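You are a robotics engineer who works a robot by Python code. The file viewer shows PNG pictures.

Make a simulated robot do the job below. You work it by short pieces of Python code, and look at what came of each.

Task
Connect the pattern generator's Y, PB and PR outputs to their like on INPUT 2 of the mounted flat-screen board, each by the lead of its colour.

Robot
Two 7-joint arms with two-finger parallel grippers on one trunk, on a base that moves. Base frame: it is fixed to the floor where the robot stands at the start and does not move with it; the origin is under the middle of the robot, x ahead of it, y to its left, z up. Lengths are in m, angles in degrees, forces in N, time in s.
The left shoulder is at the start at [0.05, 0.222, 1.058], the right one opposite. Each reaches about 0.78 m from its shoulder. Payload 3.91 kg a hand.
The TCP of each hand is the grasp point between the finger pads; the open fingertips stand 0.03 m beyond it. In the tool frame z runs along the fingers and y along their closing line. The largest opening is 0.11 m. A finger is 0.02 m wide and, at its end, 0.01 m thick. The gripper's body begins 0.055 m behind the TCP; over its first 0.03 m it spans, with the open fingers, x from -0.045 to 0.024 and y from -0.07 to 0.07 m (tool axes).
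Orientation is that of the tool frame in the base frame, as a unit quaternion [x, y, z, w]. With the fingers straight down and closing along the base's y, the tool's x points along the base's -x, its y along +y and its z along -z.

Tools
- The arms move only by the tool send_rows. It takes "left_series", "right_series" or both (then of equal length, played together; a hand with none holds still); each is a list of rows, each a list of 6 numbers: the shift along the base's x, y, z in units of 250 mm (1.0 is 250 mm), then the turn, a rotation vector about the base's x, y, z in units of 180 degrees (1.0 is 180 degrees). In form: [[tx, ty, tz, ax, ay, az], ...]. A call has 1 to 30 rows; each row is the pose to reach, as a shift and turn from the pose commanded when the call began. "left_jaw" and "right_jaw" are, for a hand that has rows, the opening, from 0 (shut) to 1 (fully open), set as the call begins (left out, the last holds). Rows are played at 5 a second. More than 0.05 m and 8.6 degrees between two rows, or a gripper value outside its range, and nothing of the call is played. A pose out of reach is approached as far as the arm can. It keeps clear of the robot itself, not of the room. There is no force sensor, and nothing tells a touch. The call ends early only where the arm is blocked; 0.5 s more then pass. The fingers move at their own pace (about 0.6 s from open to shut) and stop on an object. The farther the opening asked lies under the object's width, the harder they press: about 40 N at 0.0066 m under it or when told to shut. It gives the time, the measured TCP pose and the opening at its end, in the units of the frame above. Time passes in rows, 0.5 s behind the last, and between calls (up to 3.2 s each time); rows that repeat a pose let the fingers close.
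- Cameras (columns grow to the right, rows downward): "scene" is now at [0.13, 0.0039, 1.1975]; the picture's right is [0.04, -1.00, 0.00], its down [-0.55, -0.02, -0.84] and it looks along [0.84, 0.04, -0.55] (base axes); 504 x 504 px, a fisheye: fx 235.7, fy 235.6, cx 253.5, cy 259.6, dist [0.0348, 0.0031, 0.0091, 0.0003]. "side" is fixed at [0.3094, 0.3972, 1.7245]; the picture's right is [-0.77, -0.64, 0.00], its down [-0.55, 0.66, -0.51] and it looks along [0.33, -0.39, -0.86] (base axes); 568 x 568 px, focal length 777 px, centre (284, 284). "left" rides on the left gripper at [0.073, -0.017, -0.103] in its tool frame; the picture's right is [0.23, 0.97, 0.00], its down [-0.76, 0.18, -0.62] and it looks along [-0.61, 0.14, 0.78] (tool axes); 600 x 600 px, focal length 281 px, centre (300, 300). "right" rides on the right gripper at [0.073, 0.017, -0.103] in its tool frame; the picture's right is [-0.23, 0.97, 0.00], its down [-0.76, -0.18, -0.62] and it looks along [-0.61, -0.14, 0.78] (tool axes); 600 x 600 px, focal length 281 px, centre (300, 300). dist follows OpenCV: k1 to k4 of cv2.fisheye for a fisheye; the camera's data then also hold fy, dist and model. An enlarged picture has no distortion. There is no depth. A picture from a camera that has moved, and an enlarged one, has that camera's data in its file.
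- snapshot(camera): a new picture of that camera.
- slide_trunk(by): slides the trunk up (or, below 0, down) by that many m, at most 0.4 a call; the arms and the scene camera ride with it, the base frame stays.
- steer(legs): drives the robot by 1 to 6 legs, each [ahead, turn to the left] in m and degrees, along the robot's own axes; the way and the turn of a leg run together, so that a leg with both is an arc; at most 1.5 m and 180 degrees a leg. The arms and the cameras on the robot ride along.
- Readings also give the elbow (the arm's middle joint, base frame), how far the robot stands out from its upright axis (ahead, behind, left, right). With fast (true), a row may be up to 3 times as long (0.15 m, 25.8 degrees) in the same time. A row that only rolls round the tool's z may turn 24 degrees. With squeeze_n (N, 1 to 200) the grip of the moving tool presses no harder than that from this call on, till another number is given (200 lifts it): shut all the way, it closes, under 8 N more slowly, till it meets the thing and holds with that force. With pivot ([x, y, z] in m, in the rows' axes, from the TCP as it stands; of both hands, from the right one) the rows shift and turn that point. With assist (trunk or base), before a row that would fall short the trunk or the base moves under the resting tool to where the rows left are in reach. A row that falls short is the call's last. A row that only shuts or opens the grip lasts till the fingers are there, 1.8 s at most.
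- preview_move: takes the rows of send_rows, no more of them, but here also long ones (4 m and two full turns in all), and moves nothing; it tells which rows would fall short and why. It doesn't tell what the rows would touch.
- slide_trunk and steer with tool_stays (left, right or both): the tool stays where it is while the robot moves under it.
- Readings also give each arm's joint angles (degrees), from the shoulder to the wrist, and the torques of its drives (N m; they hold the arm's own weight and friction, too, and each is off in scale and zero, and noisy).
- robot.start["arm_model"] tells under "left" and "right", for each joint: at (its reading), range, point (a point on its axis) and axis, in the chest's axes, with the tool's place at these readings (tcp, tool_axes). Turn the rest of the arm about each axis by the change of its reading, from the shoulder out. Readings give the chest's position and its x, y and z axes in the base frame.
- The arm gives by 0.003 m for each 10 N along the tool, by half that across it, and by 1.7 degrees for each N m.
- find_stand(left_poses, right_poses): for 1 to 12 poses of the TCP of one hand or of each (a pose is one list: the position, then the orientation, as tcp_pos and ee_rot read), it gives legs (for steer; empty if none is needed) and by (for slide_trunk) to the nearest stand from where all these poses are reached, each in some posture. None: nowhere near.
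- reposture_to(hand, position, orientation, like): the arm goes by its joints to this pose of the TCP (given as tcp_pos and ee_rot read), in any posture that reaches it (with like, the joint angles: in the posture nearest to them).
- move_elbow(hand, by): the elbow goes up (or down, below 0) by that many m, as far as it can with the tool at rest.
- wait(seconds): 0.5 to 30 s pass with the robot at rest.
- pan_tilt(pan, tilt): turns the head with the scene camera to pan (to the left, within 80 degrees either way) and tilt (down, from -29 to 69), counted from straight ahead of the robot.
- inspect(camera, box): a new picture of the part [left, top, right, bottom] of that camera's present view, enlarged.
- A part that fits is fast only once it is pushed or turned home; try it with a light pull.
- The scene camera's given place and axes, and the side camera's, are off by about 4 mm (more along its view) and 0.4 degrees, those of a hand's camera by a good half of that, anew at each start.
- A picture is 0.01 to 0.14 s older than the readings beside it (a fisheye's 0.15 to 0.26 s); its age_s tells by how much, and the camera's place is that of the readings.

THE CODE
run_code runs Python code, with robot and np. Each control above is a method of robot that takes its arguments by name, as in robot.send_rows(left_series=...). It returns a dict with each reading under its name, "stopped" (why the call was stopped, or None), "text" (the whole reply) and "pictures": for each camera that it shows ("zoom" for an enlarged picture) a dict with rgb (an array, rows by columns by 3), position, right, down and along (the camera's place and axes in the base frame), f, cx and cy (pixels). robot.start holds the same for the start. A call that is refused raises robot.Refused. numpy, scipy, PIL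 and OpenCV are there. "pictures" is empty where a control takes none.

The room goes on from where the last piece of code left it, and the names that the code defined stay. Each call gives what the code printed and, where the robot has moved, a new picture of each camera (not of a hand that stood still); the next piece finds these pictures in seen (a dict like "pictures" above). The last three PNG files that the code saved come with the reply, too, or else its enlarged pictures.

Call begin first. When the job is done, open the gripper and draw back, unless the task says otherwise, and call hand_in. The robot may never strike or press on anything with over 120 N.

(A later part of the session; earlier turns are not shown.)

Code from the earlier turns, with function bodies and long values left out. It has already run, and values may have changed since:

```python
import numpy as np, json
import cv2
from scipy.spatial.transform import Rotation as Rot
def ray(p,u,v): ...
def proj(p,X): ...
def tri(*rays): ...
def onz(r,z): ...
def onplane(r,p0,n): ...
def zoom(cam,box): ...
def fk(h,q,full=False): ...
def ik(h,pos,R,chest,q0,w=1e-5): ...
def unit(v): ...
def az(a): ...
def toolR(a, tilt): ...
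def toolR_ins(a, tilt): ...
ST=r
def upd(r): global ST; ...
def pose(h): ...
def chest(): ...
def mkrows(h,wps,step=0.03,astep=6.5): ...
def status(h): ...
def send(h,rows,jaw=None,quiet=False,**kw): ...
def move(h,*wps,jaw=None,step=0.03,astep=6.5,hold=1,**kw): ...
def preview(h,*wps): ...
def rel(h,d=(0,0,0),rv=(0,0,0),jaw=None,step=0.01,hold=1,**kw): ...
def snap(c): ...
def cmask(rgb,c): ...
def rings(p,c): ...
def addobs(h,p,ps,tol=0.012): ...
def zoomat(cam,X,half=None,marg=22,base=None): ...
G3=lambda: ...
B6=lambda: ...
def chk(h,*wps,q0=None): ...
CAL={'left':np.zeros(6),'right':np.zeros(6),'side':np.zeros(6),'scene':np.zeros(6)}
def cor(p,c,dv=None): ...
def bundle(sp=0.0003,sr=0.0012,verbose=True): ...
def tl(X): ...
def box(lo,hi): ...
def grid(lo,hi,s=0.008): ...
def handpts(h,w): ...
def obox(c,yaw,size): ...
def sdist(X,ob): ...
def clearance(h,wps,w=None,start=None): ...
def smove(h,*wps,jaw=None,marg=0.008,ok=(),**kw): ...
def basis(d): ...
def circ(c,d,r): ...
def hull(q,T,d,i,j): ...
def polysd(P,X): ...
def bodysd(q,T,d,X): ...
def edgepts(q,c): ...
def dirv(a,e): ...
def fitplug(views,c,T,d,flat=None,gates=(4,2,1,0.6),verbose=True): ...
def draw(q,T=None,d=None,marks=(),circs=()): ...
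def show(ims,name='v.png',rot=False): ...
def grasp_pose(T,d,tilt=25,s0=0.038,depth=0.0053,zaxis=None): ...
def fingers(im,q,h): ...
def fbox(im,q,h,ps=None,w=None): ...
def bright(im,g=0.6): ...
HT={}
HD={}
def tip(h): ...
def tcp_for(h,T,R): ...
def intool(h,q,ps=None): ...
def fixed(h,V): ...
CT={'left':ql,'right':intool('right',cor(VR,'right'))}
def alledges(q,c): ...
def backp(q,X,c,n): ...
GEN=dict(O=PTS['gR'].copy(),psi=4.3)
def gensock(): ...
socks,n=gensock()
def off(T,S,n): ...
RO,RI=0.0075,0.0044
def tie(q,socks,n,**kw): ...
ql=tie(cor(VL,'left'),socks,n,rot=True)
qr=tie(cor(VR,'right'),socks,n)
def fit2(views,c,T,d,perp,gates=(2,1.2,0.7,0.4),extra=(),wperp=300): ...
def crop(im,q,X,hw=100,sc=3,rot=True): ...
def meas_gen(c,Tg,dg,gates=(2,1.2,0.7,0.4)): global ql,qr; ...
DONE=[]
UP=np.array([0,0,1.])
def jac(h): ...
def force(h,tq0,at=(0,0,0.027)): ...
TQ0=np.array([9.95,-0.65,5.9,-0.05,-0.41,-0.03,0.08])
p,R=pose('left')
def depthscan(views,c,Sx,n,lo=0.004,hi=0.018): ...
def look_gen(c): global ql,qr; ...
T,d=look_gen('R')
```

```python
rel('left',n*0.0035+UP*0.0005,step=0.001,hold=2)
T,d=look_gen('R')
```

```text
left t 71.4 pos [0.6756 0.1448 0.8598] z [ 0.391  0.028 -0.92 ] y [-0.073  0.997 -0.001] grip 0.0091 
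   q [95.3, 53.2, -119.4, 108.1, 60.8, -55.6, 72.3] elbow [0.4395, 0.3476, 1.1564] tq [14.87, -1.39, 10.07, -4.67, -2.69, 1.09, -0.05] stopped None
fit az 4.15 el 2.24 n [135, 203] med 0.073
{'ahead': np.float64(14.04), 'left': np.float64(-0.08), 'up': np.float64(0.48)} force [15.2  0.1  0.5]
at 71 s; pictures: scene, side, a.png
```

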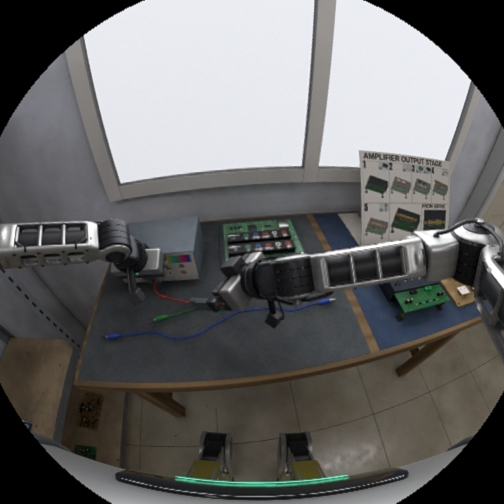

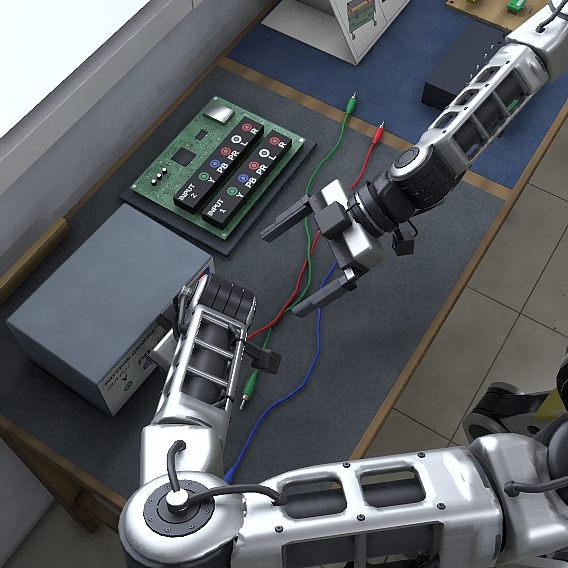

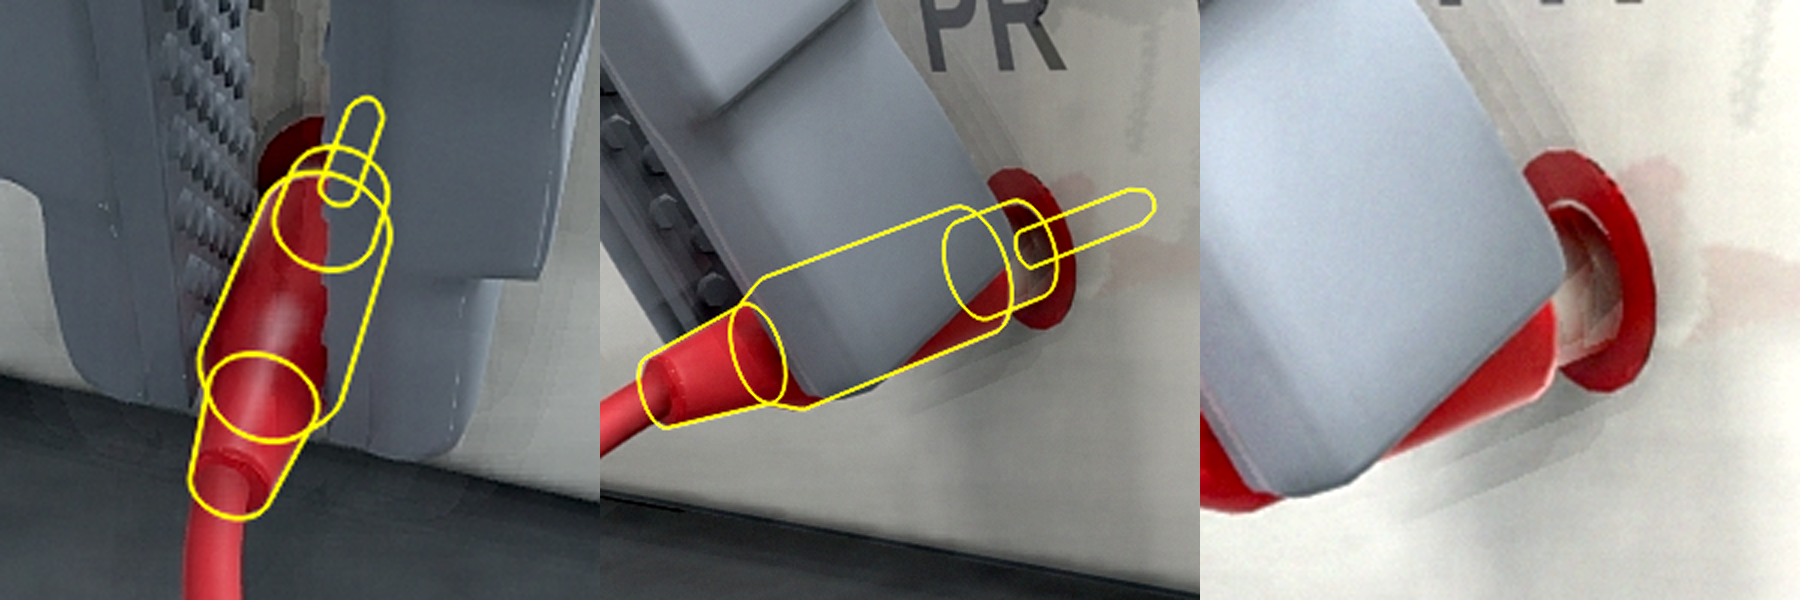

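```python
rel('left',n*0.002,step=0.001,hold=2)
T,d=look_gen('R')
rel('left',-n*0.0112-UP*0.0007,step=0.002,hold=2)
T,d=look_gen('R')
```

```text
left t 72.3 pos [0.6759 0.1449 0.8599] z [ 0.389  0.026 -0.921] y [-0.073  0.997 -0.003] grip 0.0098 
   q [95.3, 53.2, -119.3, 107.8, 61.3, -55.5, 71.7] elbow [0.4395, 0.3476, 1.1564] tq [15.61, -1.09, 9.37, -5.4, -3.13, 0.98, 0.01] stopped None
fit az 4.16 el 1.88 n [118, 189] med 0.069
{'ahead': np.float64(15.53), 'left': np.float64(-0.14), 'up': np.float64(0.22)} force [17.5  1.6 -0.7]
left t 74.0 pos [0.6752 0.1448 0.8594] z [ 0.41   0.026 -0.912] y [-0.071  0.997 -0.003] grip 0.0097 
   q [94.9, 53.9, -119.2, 109.3, 58.4, -55.6, 73.8] elbow [0.4388, 0.3528, 1.1572] tq [10.3, -1.02, 5.98, -0.48, -0.46, -0.05, 0.07] stopped None
fit az 4.01 el 2.81 n [126, 202] med 0.078
{'ahead': np.float64(13.55), 'left': np.float64(-0.45), 'up': np.float64(1.52)} force [0.5 0.2 0. ]
at 74 s; pictures: scene, side, a.png
```

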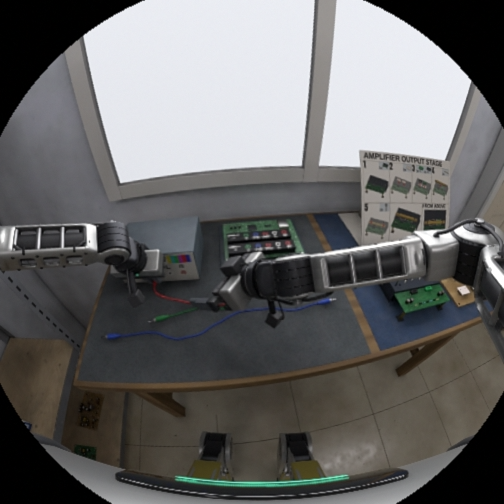

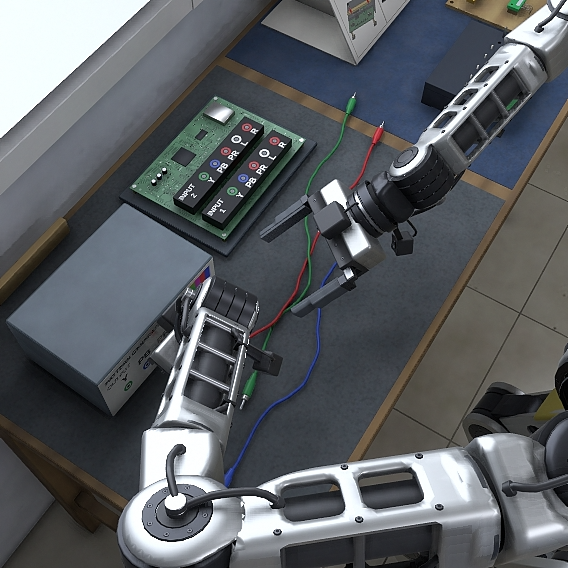

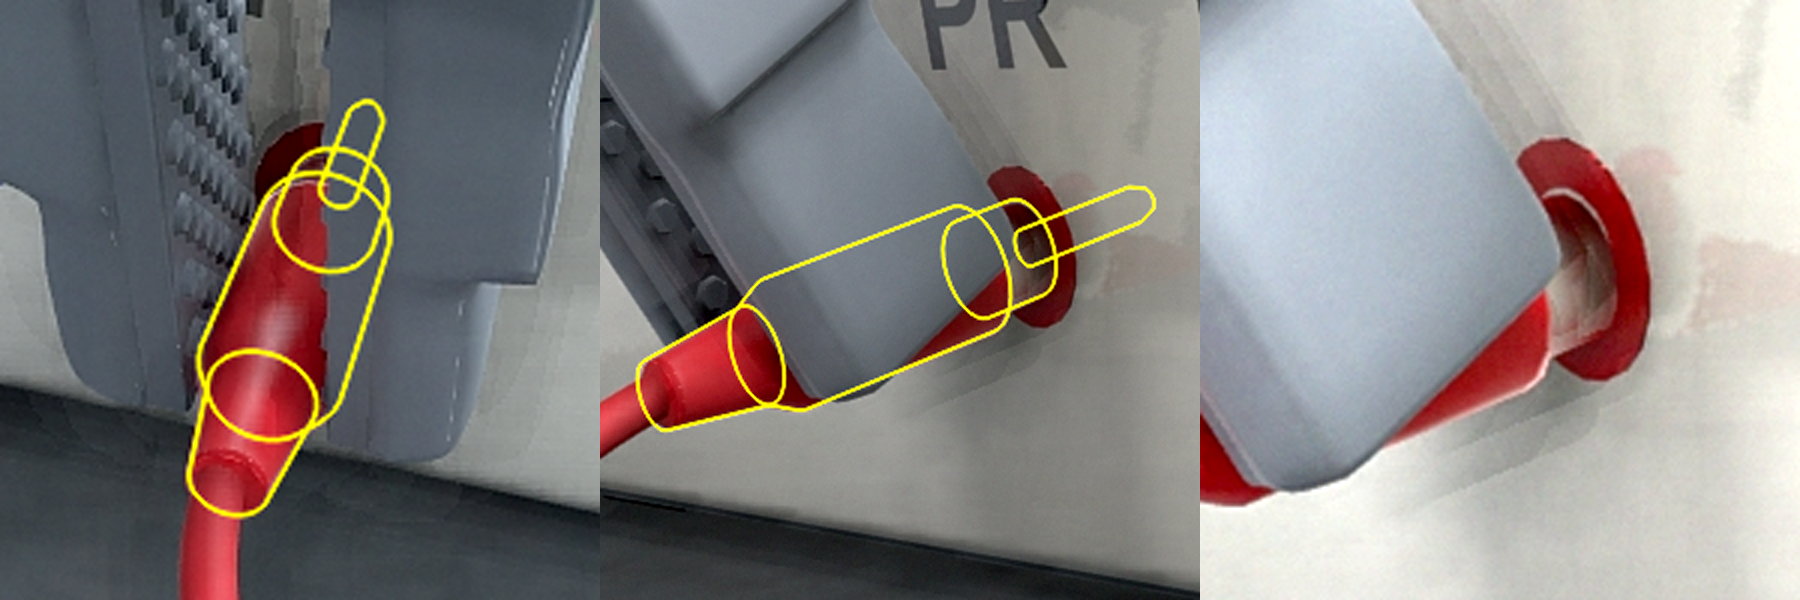

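```python
_tie2=tie
def tie(q,socks,n,**kw):
    # coarse image-plane search first, for when no whole ring is visible
    W=q['rgb'].shape[0];DT={}
    for c in set(c for c,_ in socks):
        m=np.ones((W,W),np.uint8);X=alledges(q,c).astype(int)
        if len(X): m[X[:,1],X[:,0]]=0
        DT[c]=cv2.distanceTransform(m,cv2.DIST_L2,3)
    c0=np.mean([s for _,s in socks],0);k=((c0-q['position'])@q['along'])/q['f'];N=int(0.005/k)
    sc=np.zeros((2*N+1,2*N+1))
    for c,s in socks:
        E=np.pad(np.exp(-(DT[c]/2.0)**2),2*N+1)
        for r_ in(RO,RI):
            for u in proj(q,circ(s,n,r_)).astype(int):
                if -N<u[0]<W+N and -N<u[1]<W+N: sc+=E[u[1]+N+1:u[1]+3*N+2,u[0]+N+1:u[0]+3*N+2]
    j,i=np.unravel_index(sc.argmax(),sc.shape)
    r=dict(q);r['position']=q['position']-(i-N)*k*q['right']-(j-N)*k*q['down']
    return _tie2(r,socks,n,**kw)
rel('left',-n*0.002,step=0.001,hold=2)
T,d=look_gen('R')
```

```text
left t 74.9 pos [0.6751 0.1458 0.8604] z [ 0.416  0.029 -0.909] y [-0.071  0.997 -0.001] grip 0.0097 
   q [94.8, 54.2, -119.2, 109.8, 57.5, -55.5, 74.4] elbow [0.4368, 0.3511, 1.1557] tq [8.87, -0.47, 5.0, 1.31, 0.25, -0.4, 0.03] stopped None
code37:13: RuntimeWarning: overflow encountered in square
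  E=np.pad(np.exp(-(DT[c]/2.0)**2),2*N+1)
fit az 4.05 el 2.85 n [135, 203] med 0.069
{'ahead': np.float64(13.73), 'left': np.float64(-0.33), 'up': np.float64(0.72)} force [-5.1  0.2  1.3]
at 75 s; pictures: scene, side, a.png
```

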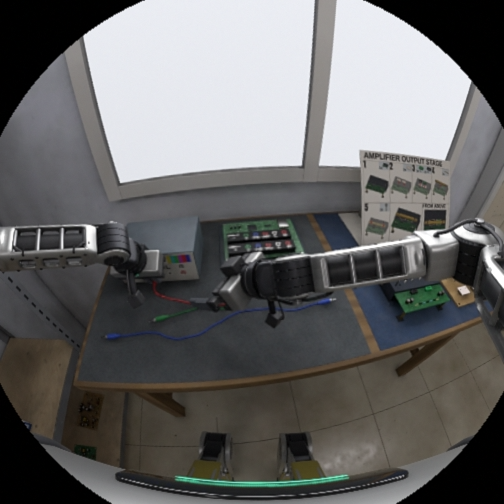

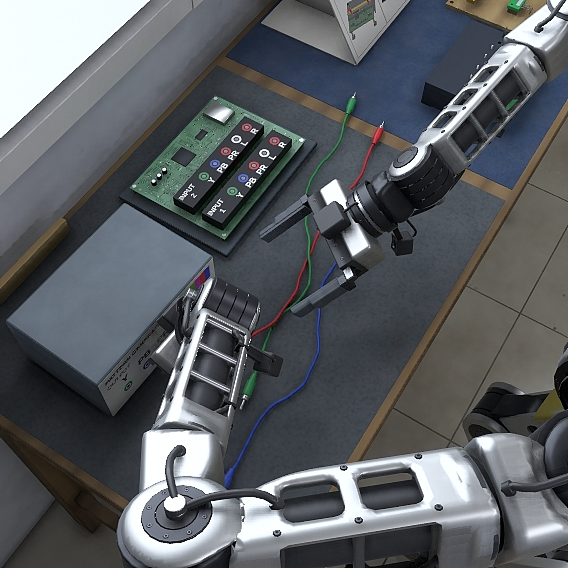

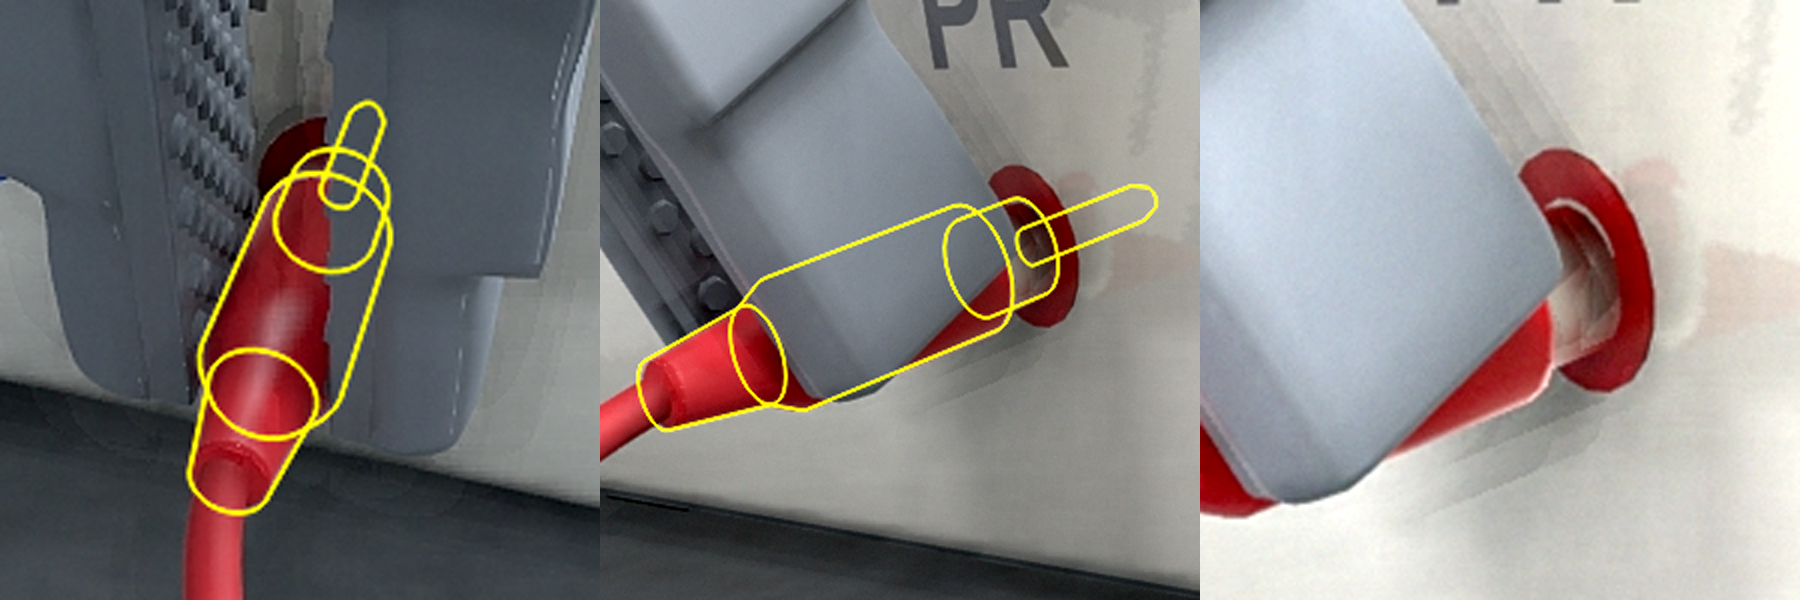

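```python
import warnings;warnings.filterwarnings('ignore')
rel('left',n*0.011+UP*0.0005,step=0.002,hold=2);print(force('left',TQ0))
rel('left',-n*0.0085-UP*0.0005,step=0.003,hold=1);print(force('left',TQ0))
rel('left',jaw=0.24,hold=3)
rel('left',-n*0.012+UP*0.045,step=0.01,hold=1)
T,d=look_gen('R')
```

```text
left t 76.7 pos [0.675  0.1464 0.8609] z [ 0.397  0.026 -0.918] y [-0.071  0.997 -0.002] grip 0.0097 
   q [94.8, 53.4, -118.8, 108.3, 60.2, -55.8, 72.5] elbow [0.4365, 0.3434, 1.1568] tq [13.54, -1.06, 8.62, -4.31, -2.35, 0.83, -0.02] stopped None
[13.8  0.6 -2. ]
left t 77.6 pos [0.6745 0.1464 0.8604] z [ 0.408  0.029 -0.913] y [-0.073  0.997 -0.001] grip 0.0097 
   q [95.3, 53.6, -120.0, 109.2, 58.3, -55.1, 74.2] elbow [0.438, 0.3466, 1.1567] tq [10.39, -0.44, 6.14, 0.19, -0.51, 0.11, 0.06] stopped None
[ 0.3 -0.4  0.7]
left t 78.8 pos [0.6753 0.1463 0.8604] z [ 0.412  0.027 -0.911] y [-0.073  0.997 -0.003] grip 0.0264 
   q [95.3, 53.6, -120.0, 109.2, 58.3, -55.1, 74.2] elbow [0.4386, 0.3477, 1.1594] tq [10.49, -0.54, 6.11, 0.03, -0.32, 0.09, 0.03] stopped None
left t 80.2 pos [0.6609 0.1446 0.9054] z [ 0.412  0.029 -0.911] y [-0.073  0.997 -0.002] grip 0.0264 
   q [100.6, 57.5, -117.4, 115.4, 62.8, -61.2, 72.1] elbow [0.4217, 0.3587, 1.1735] tq [9.97, -1.55, 6.41, 0.09, -0.3, 0.08, 0.0] stopped None
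fit az 4.38 el 1.51 n [198, 170] med 0.118
{'ahead': np.float64(14.03), 'left': np.float64(-0.27), 'up': np.float64(0.31)} force [-0.5 -0.8  0.8]
at 80 s; pictures: scene, left, side, a.png
```

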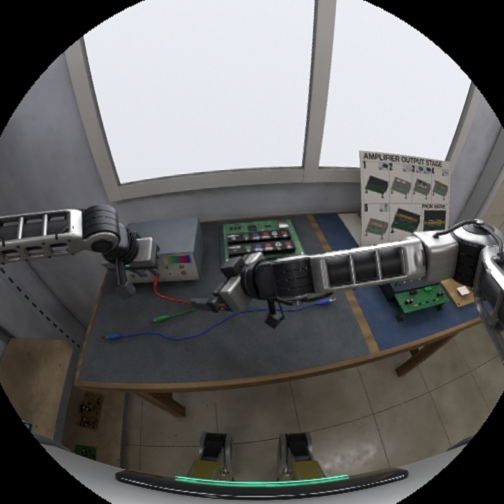

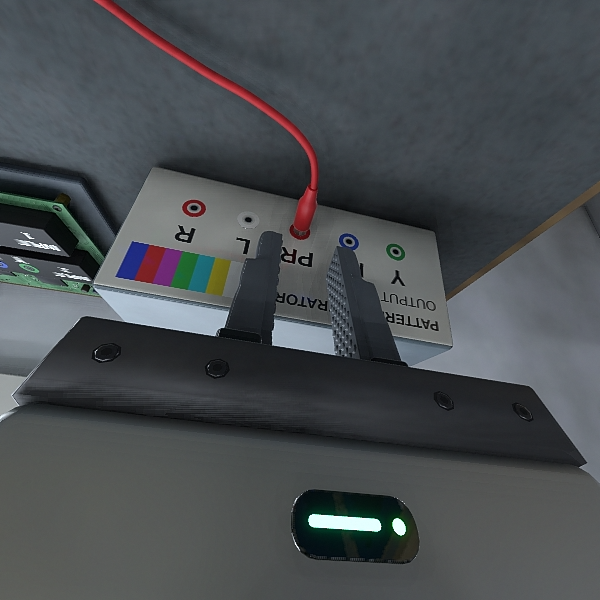

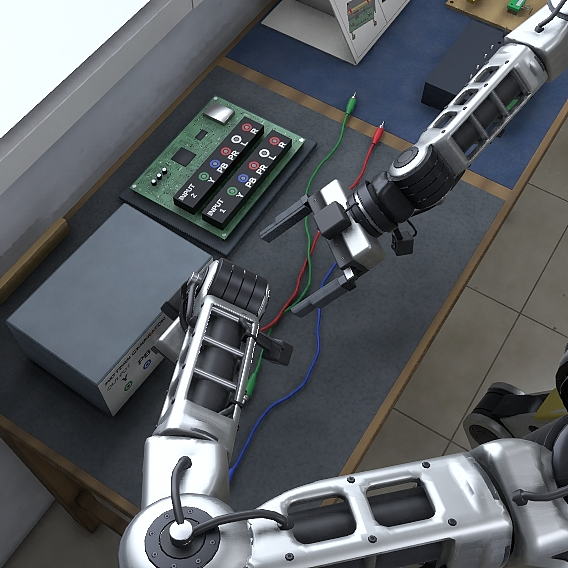

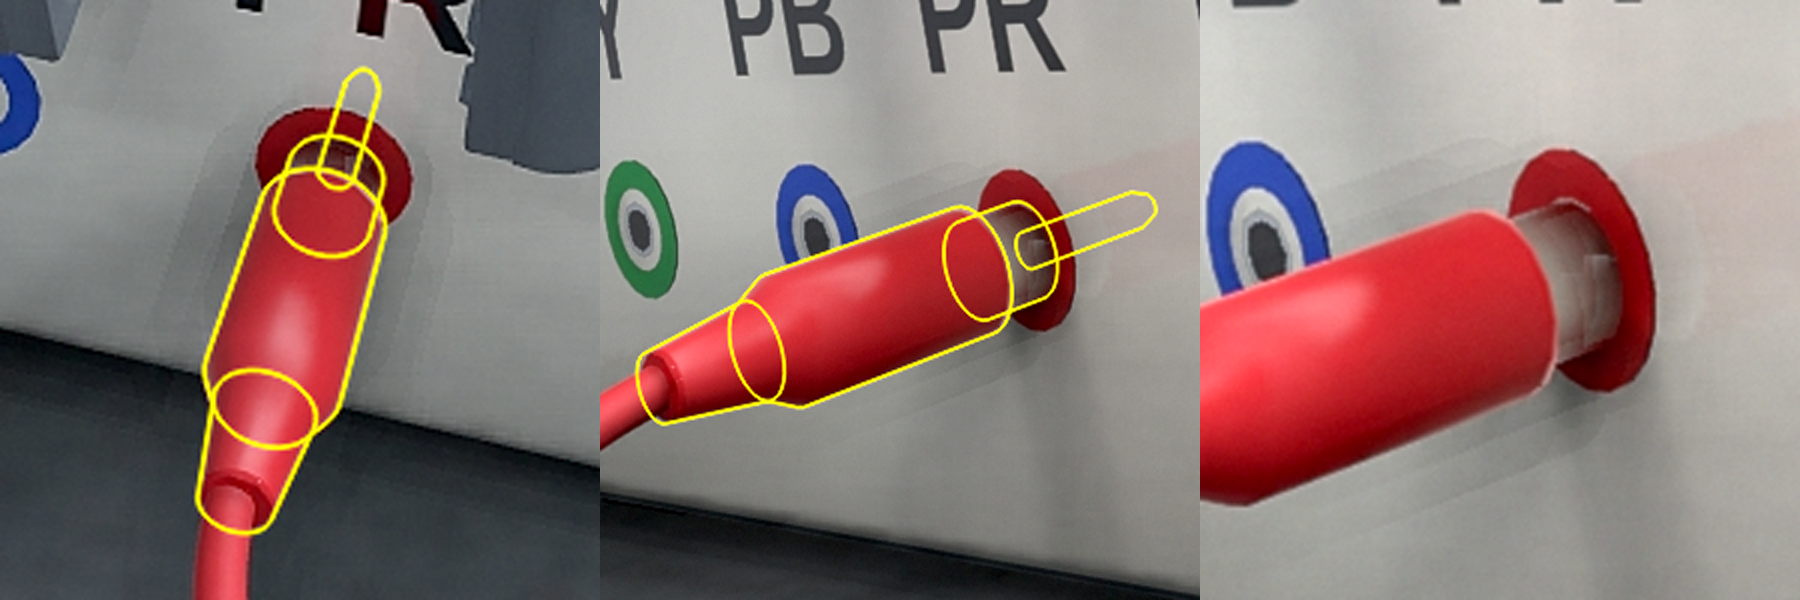

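```python
DONE=[2]
smove('right',((0.58,-0.20,0.95),toolR(45,50)))
smove('left',((0.63,0.12,0.96),toolR(30,15)),((0.62,0.07,0.95),toolR(90,15)),jaw=0.26)
VS=zoomat('scene',[[0.56,0.2,0.8],[0.7,-0.15,0.8]],marg=10)
```

```text
clear {}
right t 82.1 pos [ 0.5792 -0.1982  0.9486] z [ 0.537  0.547 -0.642] y [-0.713  0.701  0.001] grip 0.1098 
   q [89.1, 59.0, -109.0, 137.0, -146.4, 40.0, -122.8] elbow [0.4046, -0.5728, 1.1427] tq [6.15, -0.9, 3.77, 1.29, -0.11, -0.29, -0.02] stopped None
clear {'gen': (0.0265, 'finger')}
left t 85.6 pos [0.6216 0.0706 0.9495] z [-0.004  0.265 -0.964] y [-1.    -0.001  0.004] grip 0.0284 
   q [103.2, 34.8, -109.6, 104.5, 92.1, -90.2, 158.3] elbow [0.4973, 0.2729, 1.1997] tq [11.47, -0.94, 6.09, -0.45, -0.17, -0.21, 0.01] stopped None
at 86 s; pictures: scene, right, left, side, 191_zoom.png
```

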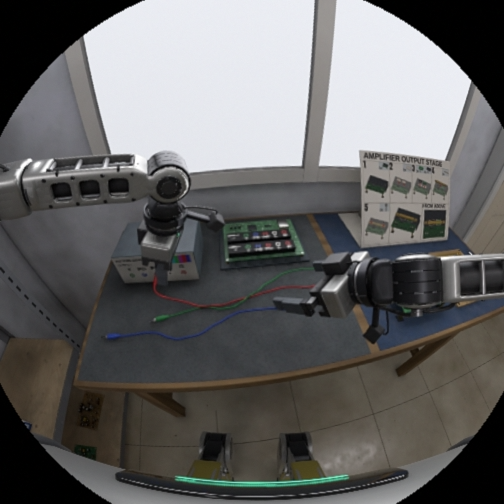

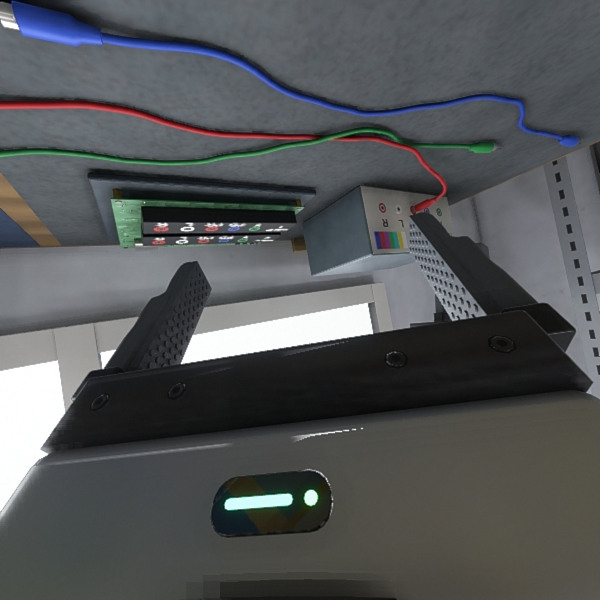

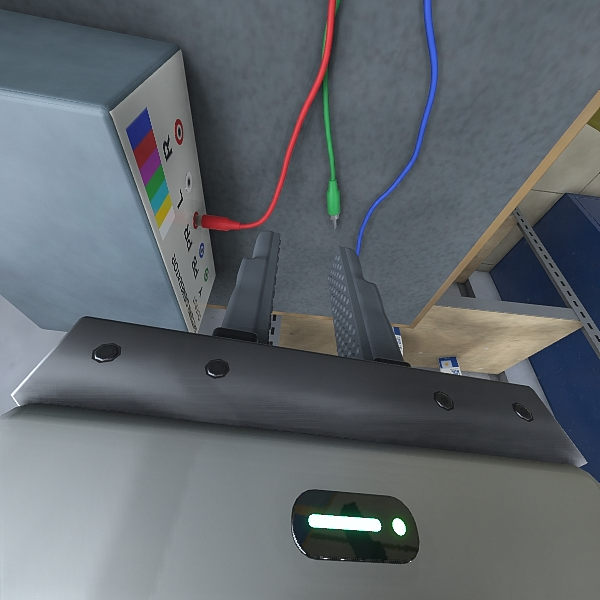

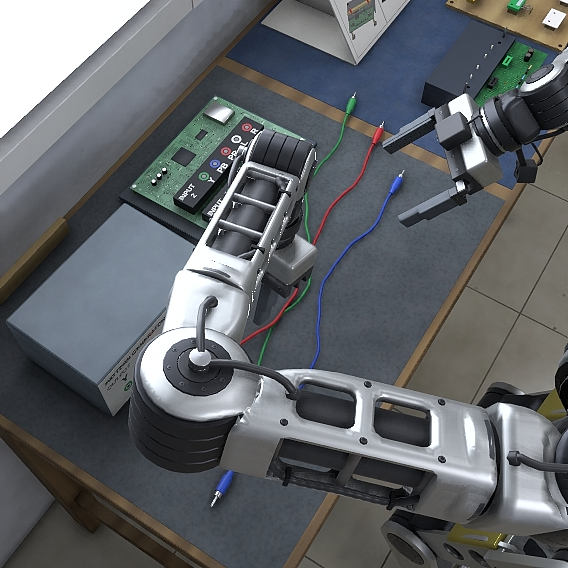

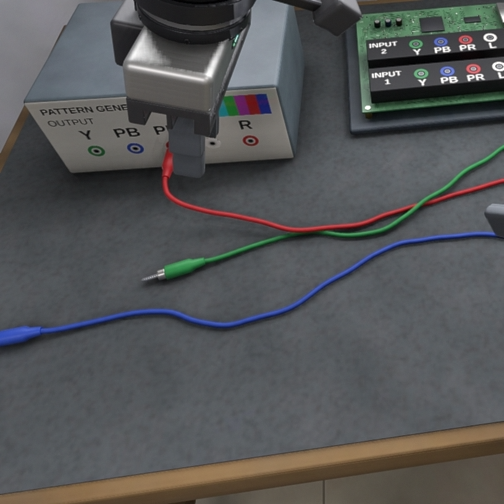

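```python
CAL['left'][1]-=0.002;GEN['O'][2]=0.834
CT['left']=intool('left',cor(snap('left'),'left'))
ZA=0.8068
def locate(h,c,T,d,half=55,gates=(5,3,1.5,0.7)):
    V=zoomat(h,np.array(T)-d*0.027,half=half);q=cor(V,h)
    Tf,df=fitplug([q],c,T,d,flat=0,gates=gates)
    Tz=onz((q['position'],unit(Tf-df*0.03-q['position'])),ZA)+df*0.03;Tz[2]=ZA
    print('on table plane',Tz)
    return Tz,unit([df[0],df[1],0]),bright(draw(q,Tf,df))[::-1,::-1]
T,d,im=locate('left','Y',[0.583,0.148,ZA],az(110))
gp,gR=grasp_pose(T,d,tilt=15,s0=0.040,depth=0.0054)
chk('left',(gp+[0,0,0.025],gR),(gp,gR))
preview('left',(gp+[0,0,0.025],gR),(gp,gR))
show([im])
```

```text
tip [0.5798 0.1443 0.806 ] dir [-0.3432  0.9393  0.    ] az 110.1 n [215] med 0.052
on table plane [0.58   0.1437 0.8068]
left [0.593 0.108 0.858] [  56.   41.  -68.  106.   63. -110.  169.] err 0.0 elbow [0.45 0.3  1.02] wrist [0.61 0.06 1.04]
left [0.593 0.108 0.833] [  54.   41.  -70.  104.   60. -107.  168.] err 0.0 elbow [0.44 0.3  1.02] wrist [0.61 0.06 1.02]
every row is in reach
at 86 s; pictures: scene, side, v.png
```

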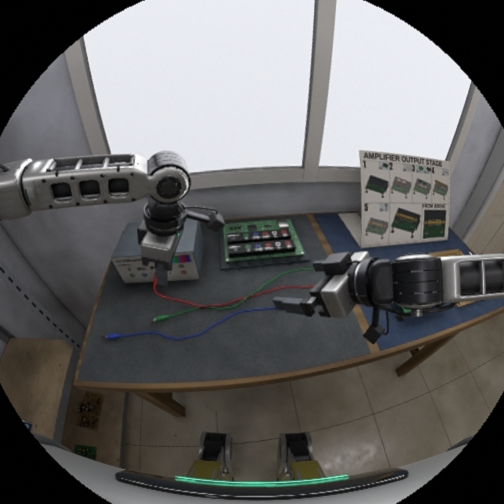

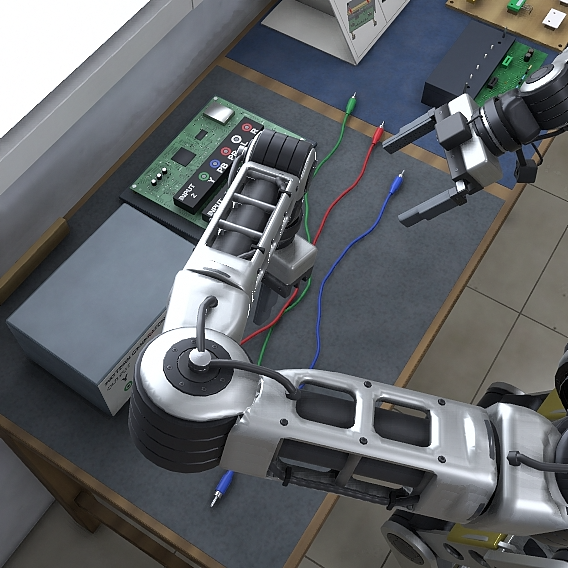

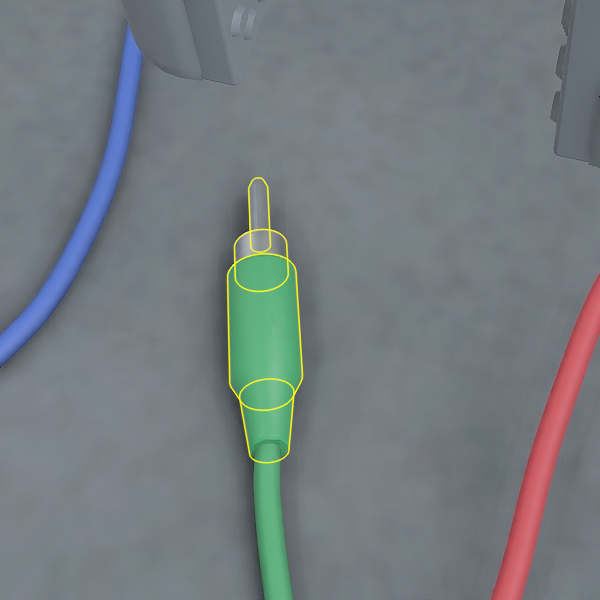

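```python
smove('left',(gp+[0,0,0.06],gR),(gp+[0,0,0.02],gR),hold=2,astep=4)
smove('right',((0.53,-0.10,0.90),toolR(65,55)),hold=1)
T,d,im=locate('left','Y',T,d)
p,R=pose('left')
V3=zoomat('right',T-d*0.03+UP*0.01,half=50)
show([im,bright(V3['rgb'])[::-1,::-1]],'a.png')
```

```text
clear {'table': (0.0204, 'finger')}
left t 87.8 pos [0.5929 0.1092 0.855 ] z [-0.081  0.241 -0.967] y [-0.94  -0.341 -0.006] grip 0.0284 
   q [62.0, 43.1, -76.0, 106.1, 66.4, -104.4, 170.8] elbow [0.4534, 0.3093, 1.0428] tq [10.2, 1.22, 5.56, 1.87, -0.07, -0.17, 0.02] stopped None
clear {}
right t 89.4 pos [ 0.5308 -0.0993  0.9016] z [ 0.35   0.743 -0.571] y [-0.905  0.425 -0.   ] grip 0.1098 
   q [71.0, 44.3, -103.3, 131.5, -157.5, 34.2, -130.4] elbow [0.4516, -0.5202, 1.0697] tq [6.83, 0.59, 3.57, 3.82, -0.06, -0.54, -0.01] stopped None
tip [0.5791 0.1444 0.8057] dir [-0.3426  0.9395 -0.0001] az 110.0 n [155] med 0.037
on table plane [0.5795 0.1436 0.8068]
at 89 s; pictures: scene, right, left, side, a.png
```

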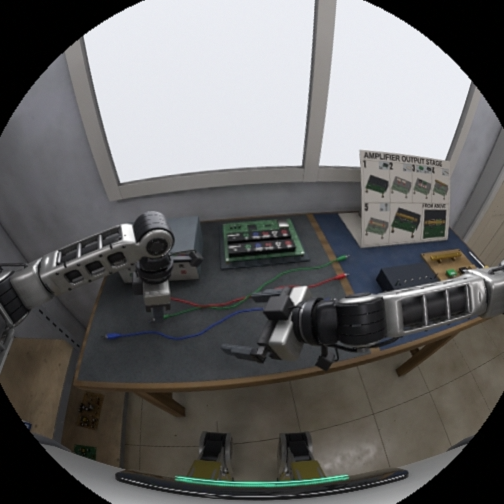

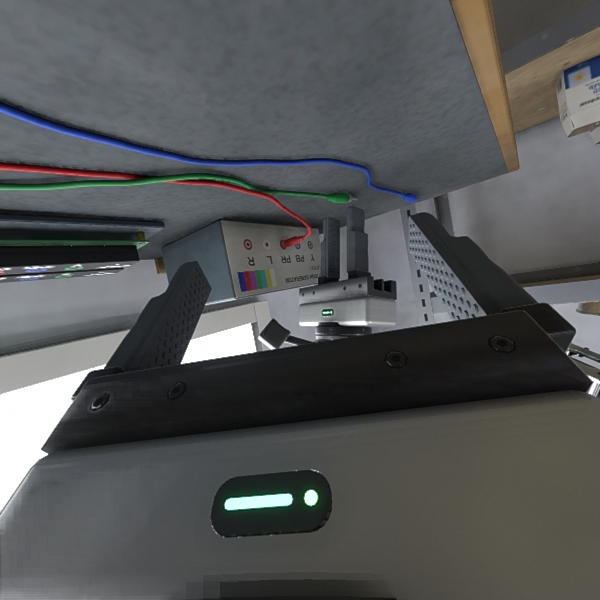

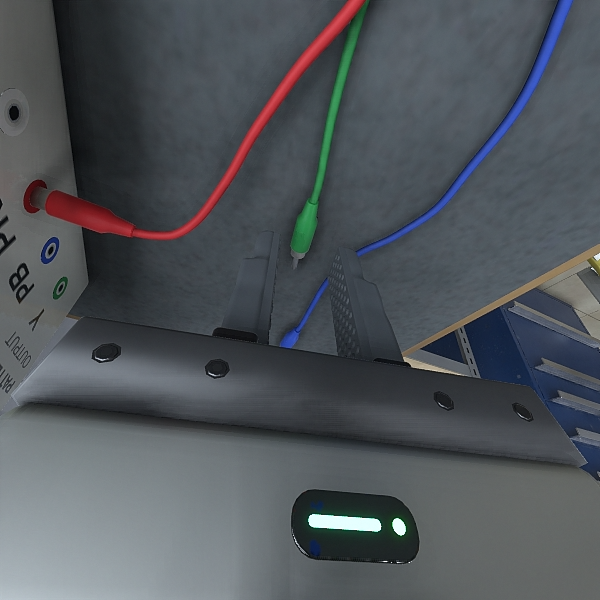

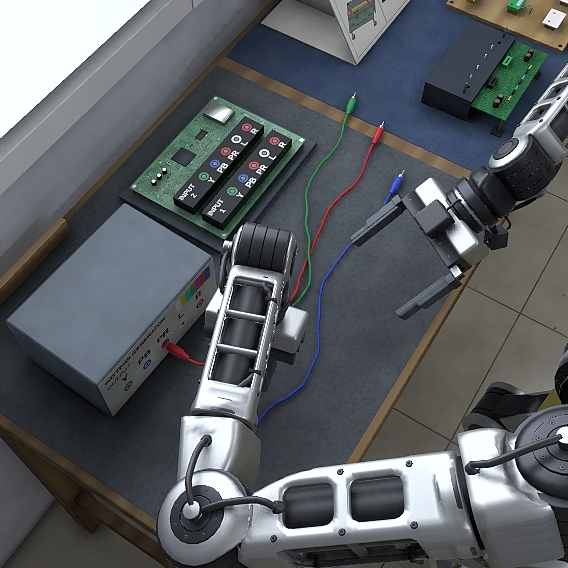

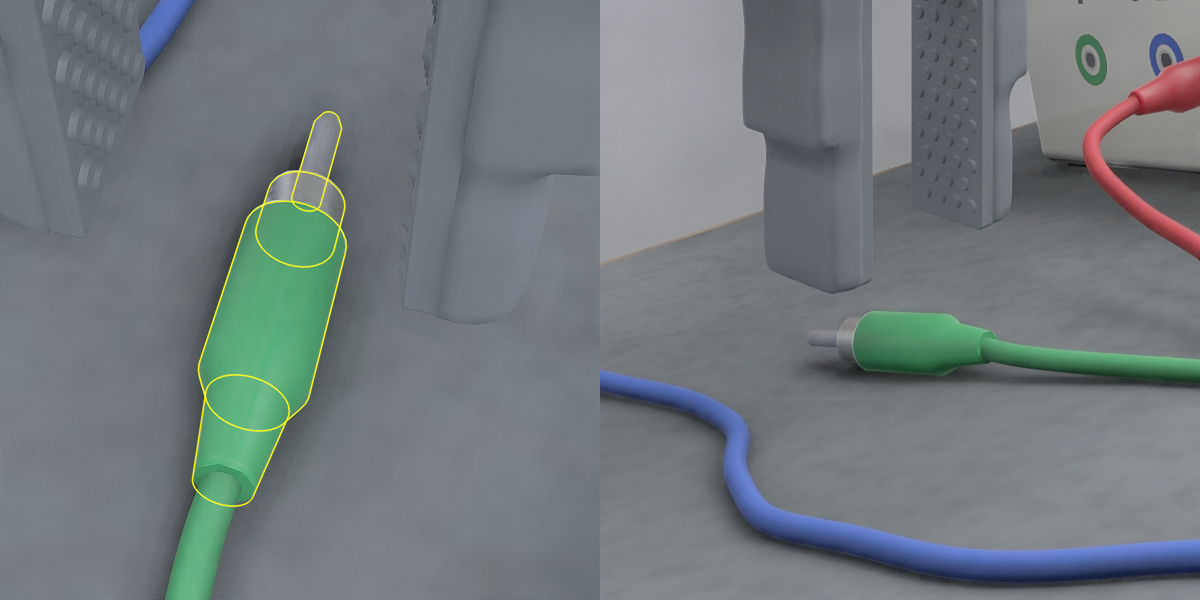

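```python
gp,gR=grasp_pose(T,d,tilt=15,s0=0.040,depth=0.0054)
p,R=pose('left')
rel('left',gp-p,step=0.006,hold=2)
p,R=pose('left');print('corner',p+R@[0.01,0,0.03])
V3=zoomat('right',T-d*0.03+UP*0.01,half=50)
rel('left',jaw=0.0,hold=6)
V4=zoomat('right',T-d*0.03+UP*0.01,half=50);V1=zoomat('left',T-d*0.027,half=55)
p,R=pose('left')
HT['left']=R.T@(T-p);HT['left'][1]=0;HD['left']=R.T@d;HD['left'][1]=0;HD['left']=unit(HD['left']);print(HT,HD)
show([bright(V)[::-1,::-1] for V in (V3['rgb'],V4['rgb'],draw(cor(V1,'left'),*tip('left')))],'a.png')
```

```text
left t 90.6 pos [0.5915 0.1074 0.8315] z [-0.081  0.241 -0.967] y [-0.94  -0.341 -0.006] grip 0.0284 
   q [59.9, 42.2, -77.2, 104.3, 64.1, -102.1, 170.5] elbow [0.4499, 0.2999, 1.0338] tq [10.62, 0.63, 5.55, 1.7, -0.06, -0.15, 0.04] stopped None
corner [0.5924 0.1055 0.7999]
left t 92.4 pos [0.5915 0.1073 0.8316] z [-0.081  0.241 -0.967] y [-0.941 -0.339 -0.006] grip 0.0095 
   q [59.9, 42.2, -77.1, 104.3, 64.1, -102.1, 170.5] elbow [0.4499, 0.2999, 1.0338] tq [10.09, 1.33, 5.87, 1.66, -0.05, -0.28, 0.08] stopped None
{'left': array([-0.0306,  0.    ,  0.0337])} {'left': array([-0.9673,  0.    ,  0.2537])}
at 92 s; pictures: scene, left, side, a.png
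```

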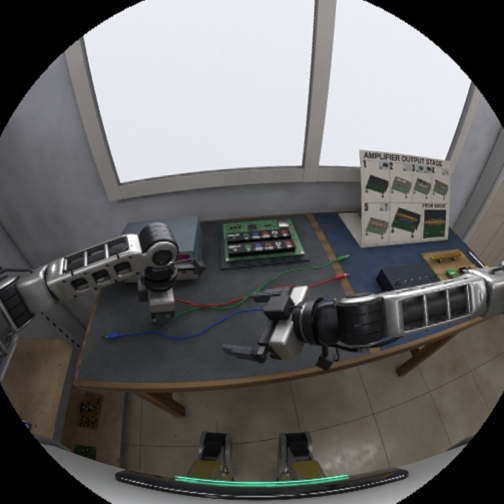

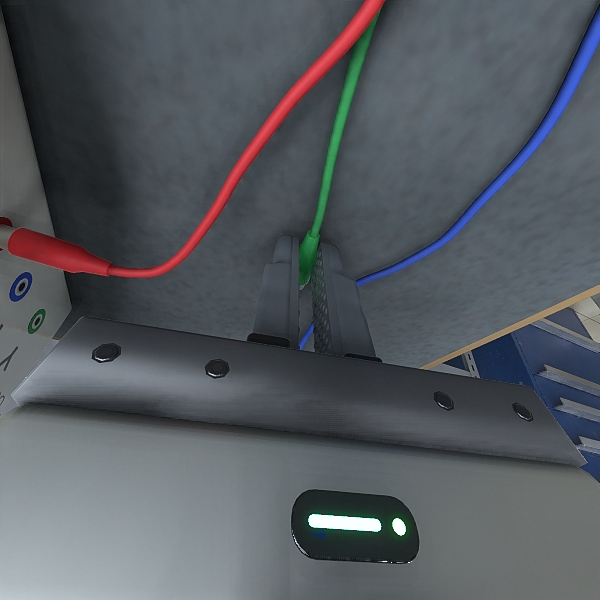

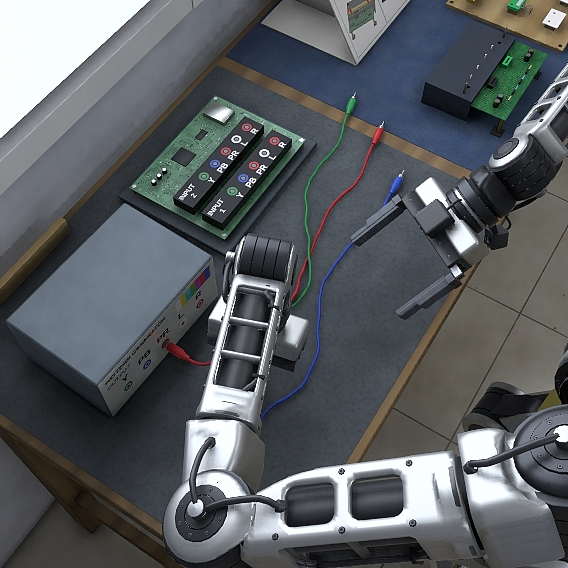

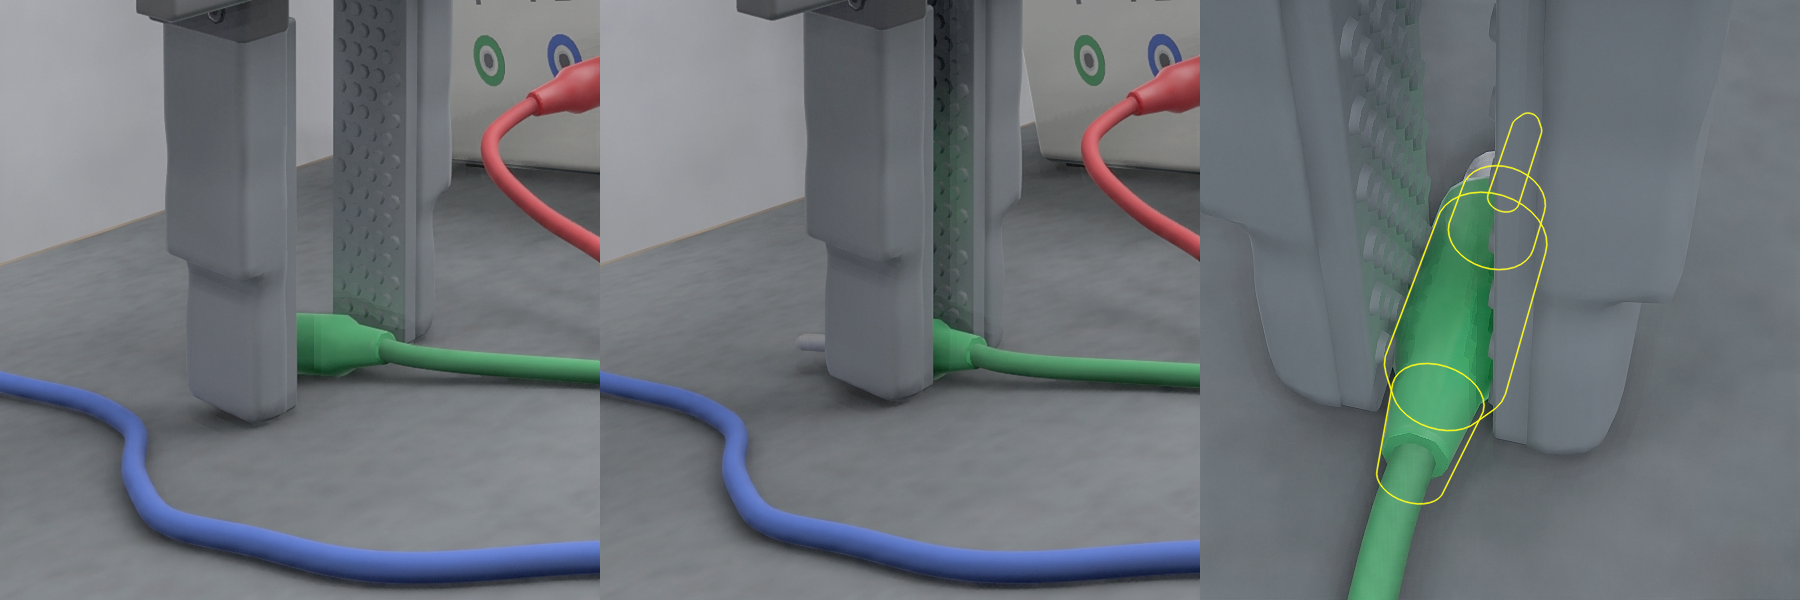

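```python
HT['left']=HT['left']+HD['left']*0.002
socks,n=gensock();SY=socks[0][1]
p,R=pose('left');Rg=toolR(4.3,14.7)
w1=(p+[0,0,0.03],R)
w2=tcp_for('left',[0.63,0.205,0.845],toolR(55,14.7))
w3=tcp_for('left',SY-n*0.018,Rg)
smove('left',w1,step=0.01,marg=0.004,ok=('table',))
smove('left',w2,w3,step=0.012,astep=5,hold=2)
smove('right',((0.625,0.035,0.925),toolR(60,50)),hold=2)
T,d=tip('left')
T,d=meas_gen('Y',T,d,gates=(3,2,1.2,0.7,0.4))
```

```text
clear {'table': (0.009, 'finger')}
left t 93.7 pos [0.5936 0.1084 0.8618] z [-0.081  0.241 -0.967] y [-0.94  -0.341 -0.006] grip 0.0095 
   q [62.2, 42.9, -74.9, 106.4, 67.0, -105.9, 170.9] elbow [0.4569, 0.307, 1.0445] tq [10.89, 0.69, 6.16, 1.21, -0.07, -0.3, -0.01] stopped None
clear {'table': (0.0263, 'finger'), 'gen': (0.0367, 'body')}
left t 98.6 pos [0.6413 0.2146 0.8597] z [ 0.251  0.022 -0.968] y [-0.079  0.997  0.002] grip 0.0095 
   q [66.3, 67.2, -81.7, 108.2, 65.6, -70.4, 49.7] elbow [0.3718, 0.3851, 1.0985] tq [9.22, 2.69, 6.72, 0.83, -0.3, 0.02, 0.12] stopped None
clear {'gen': (0.0243, 'finger')}
right t 100.4 pos [0.6231 0.0356 0.9239] z [ 0.383  0.663 -0.643] y [-0.864  0.503  0.004] grip 0.1098 
   q [78.0, 13.0, -96.7, 101.2, -136.8, 42.3, -134.0] elbow [0.5245, -0.3766, 1.086] tq [8.49, -0.84, 5.0, 1.78, -0.14, -0.44, 0.01] stopped None
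fit az 4.72 el -1.29 n [111, 155] med 0.123
{'ahead': np.float64(-15.66), 'left': np.float64(-1.1), 'up': np.float64(-2.53)}
at 100 s; pictures: scene, right, left, side, a.png
```

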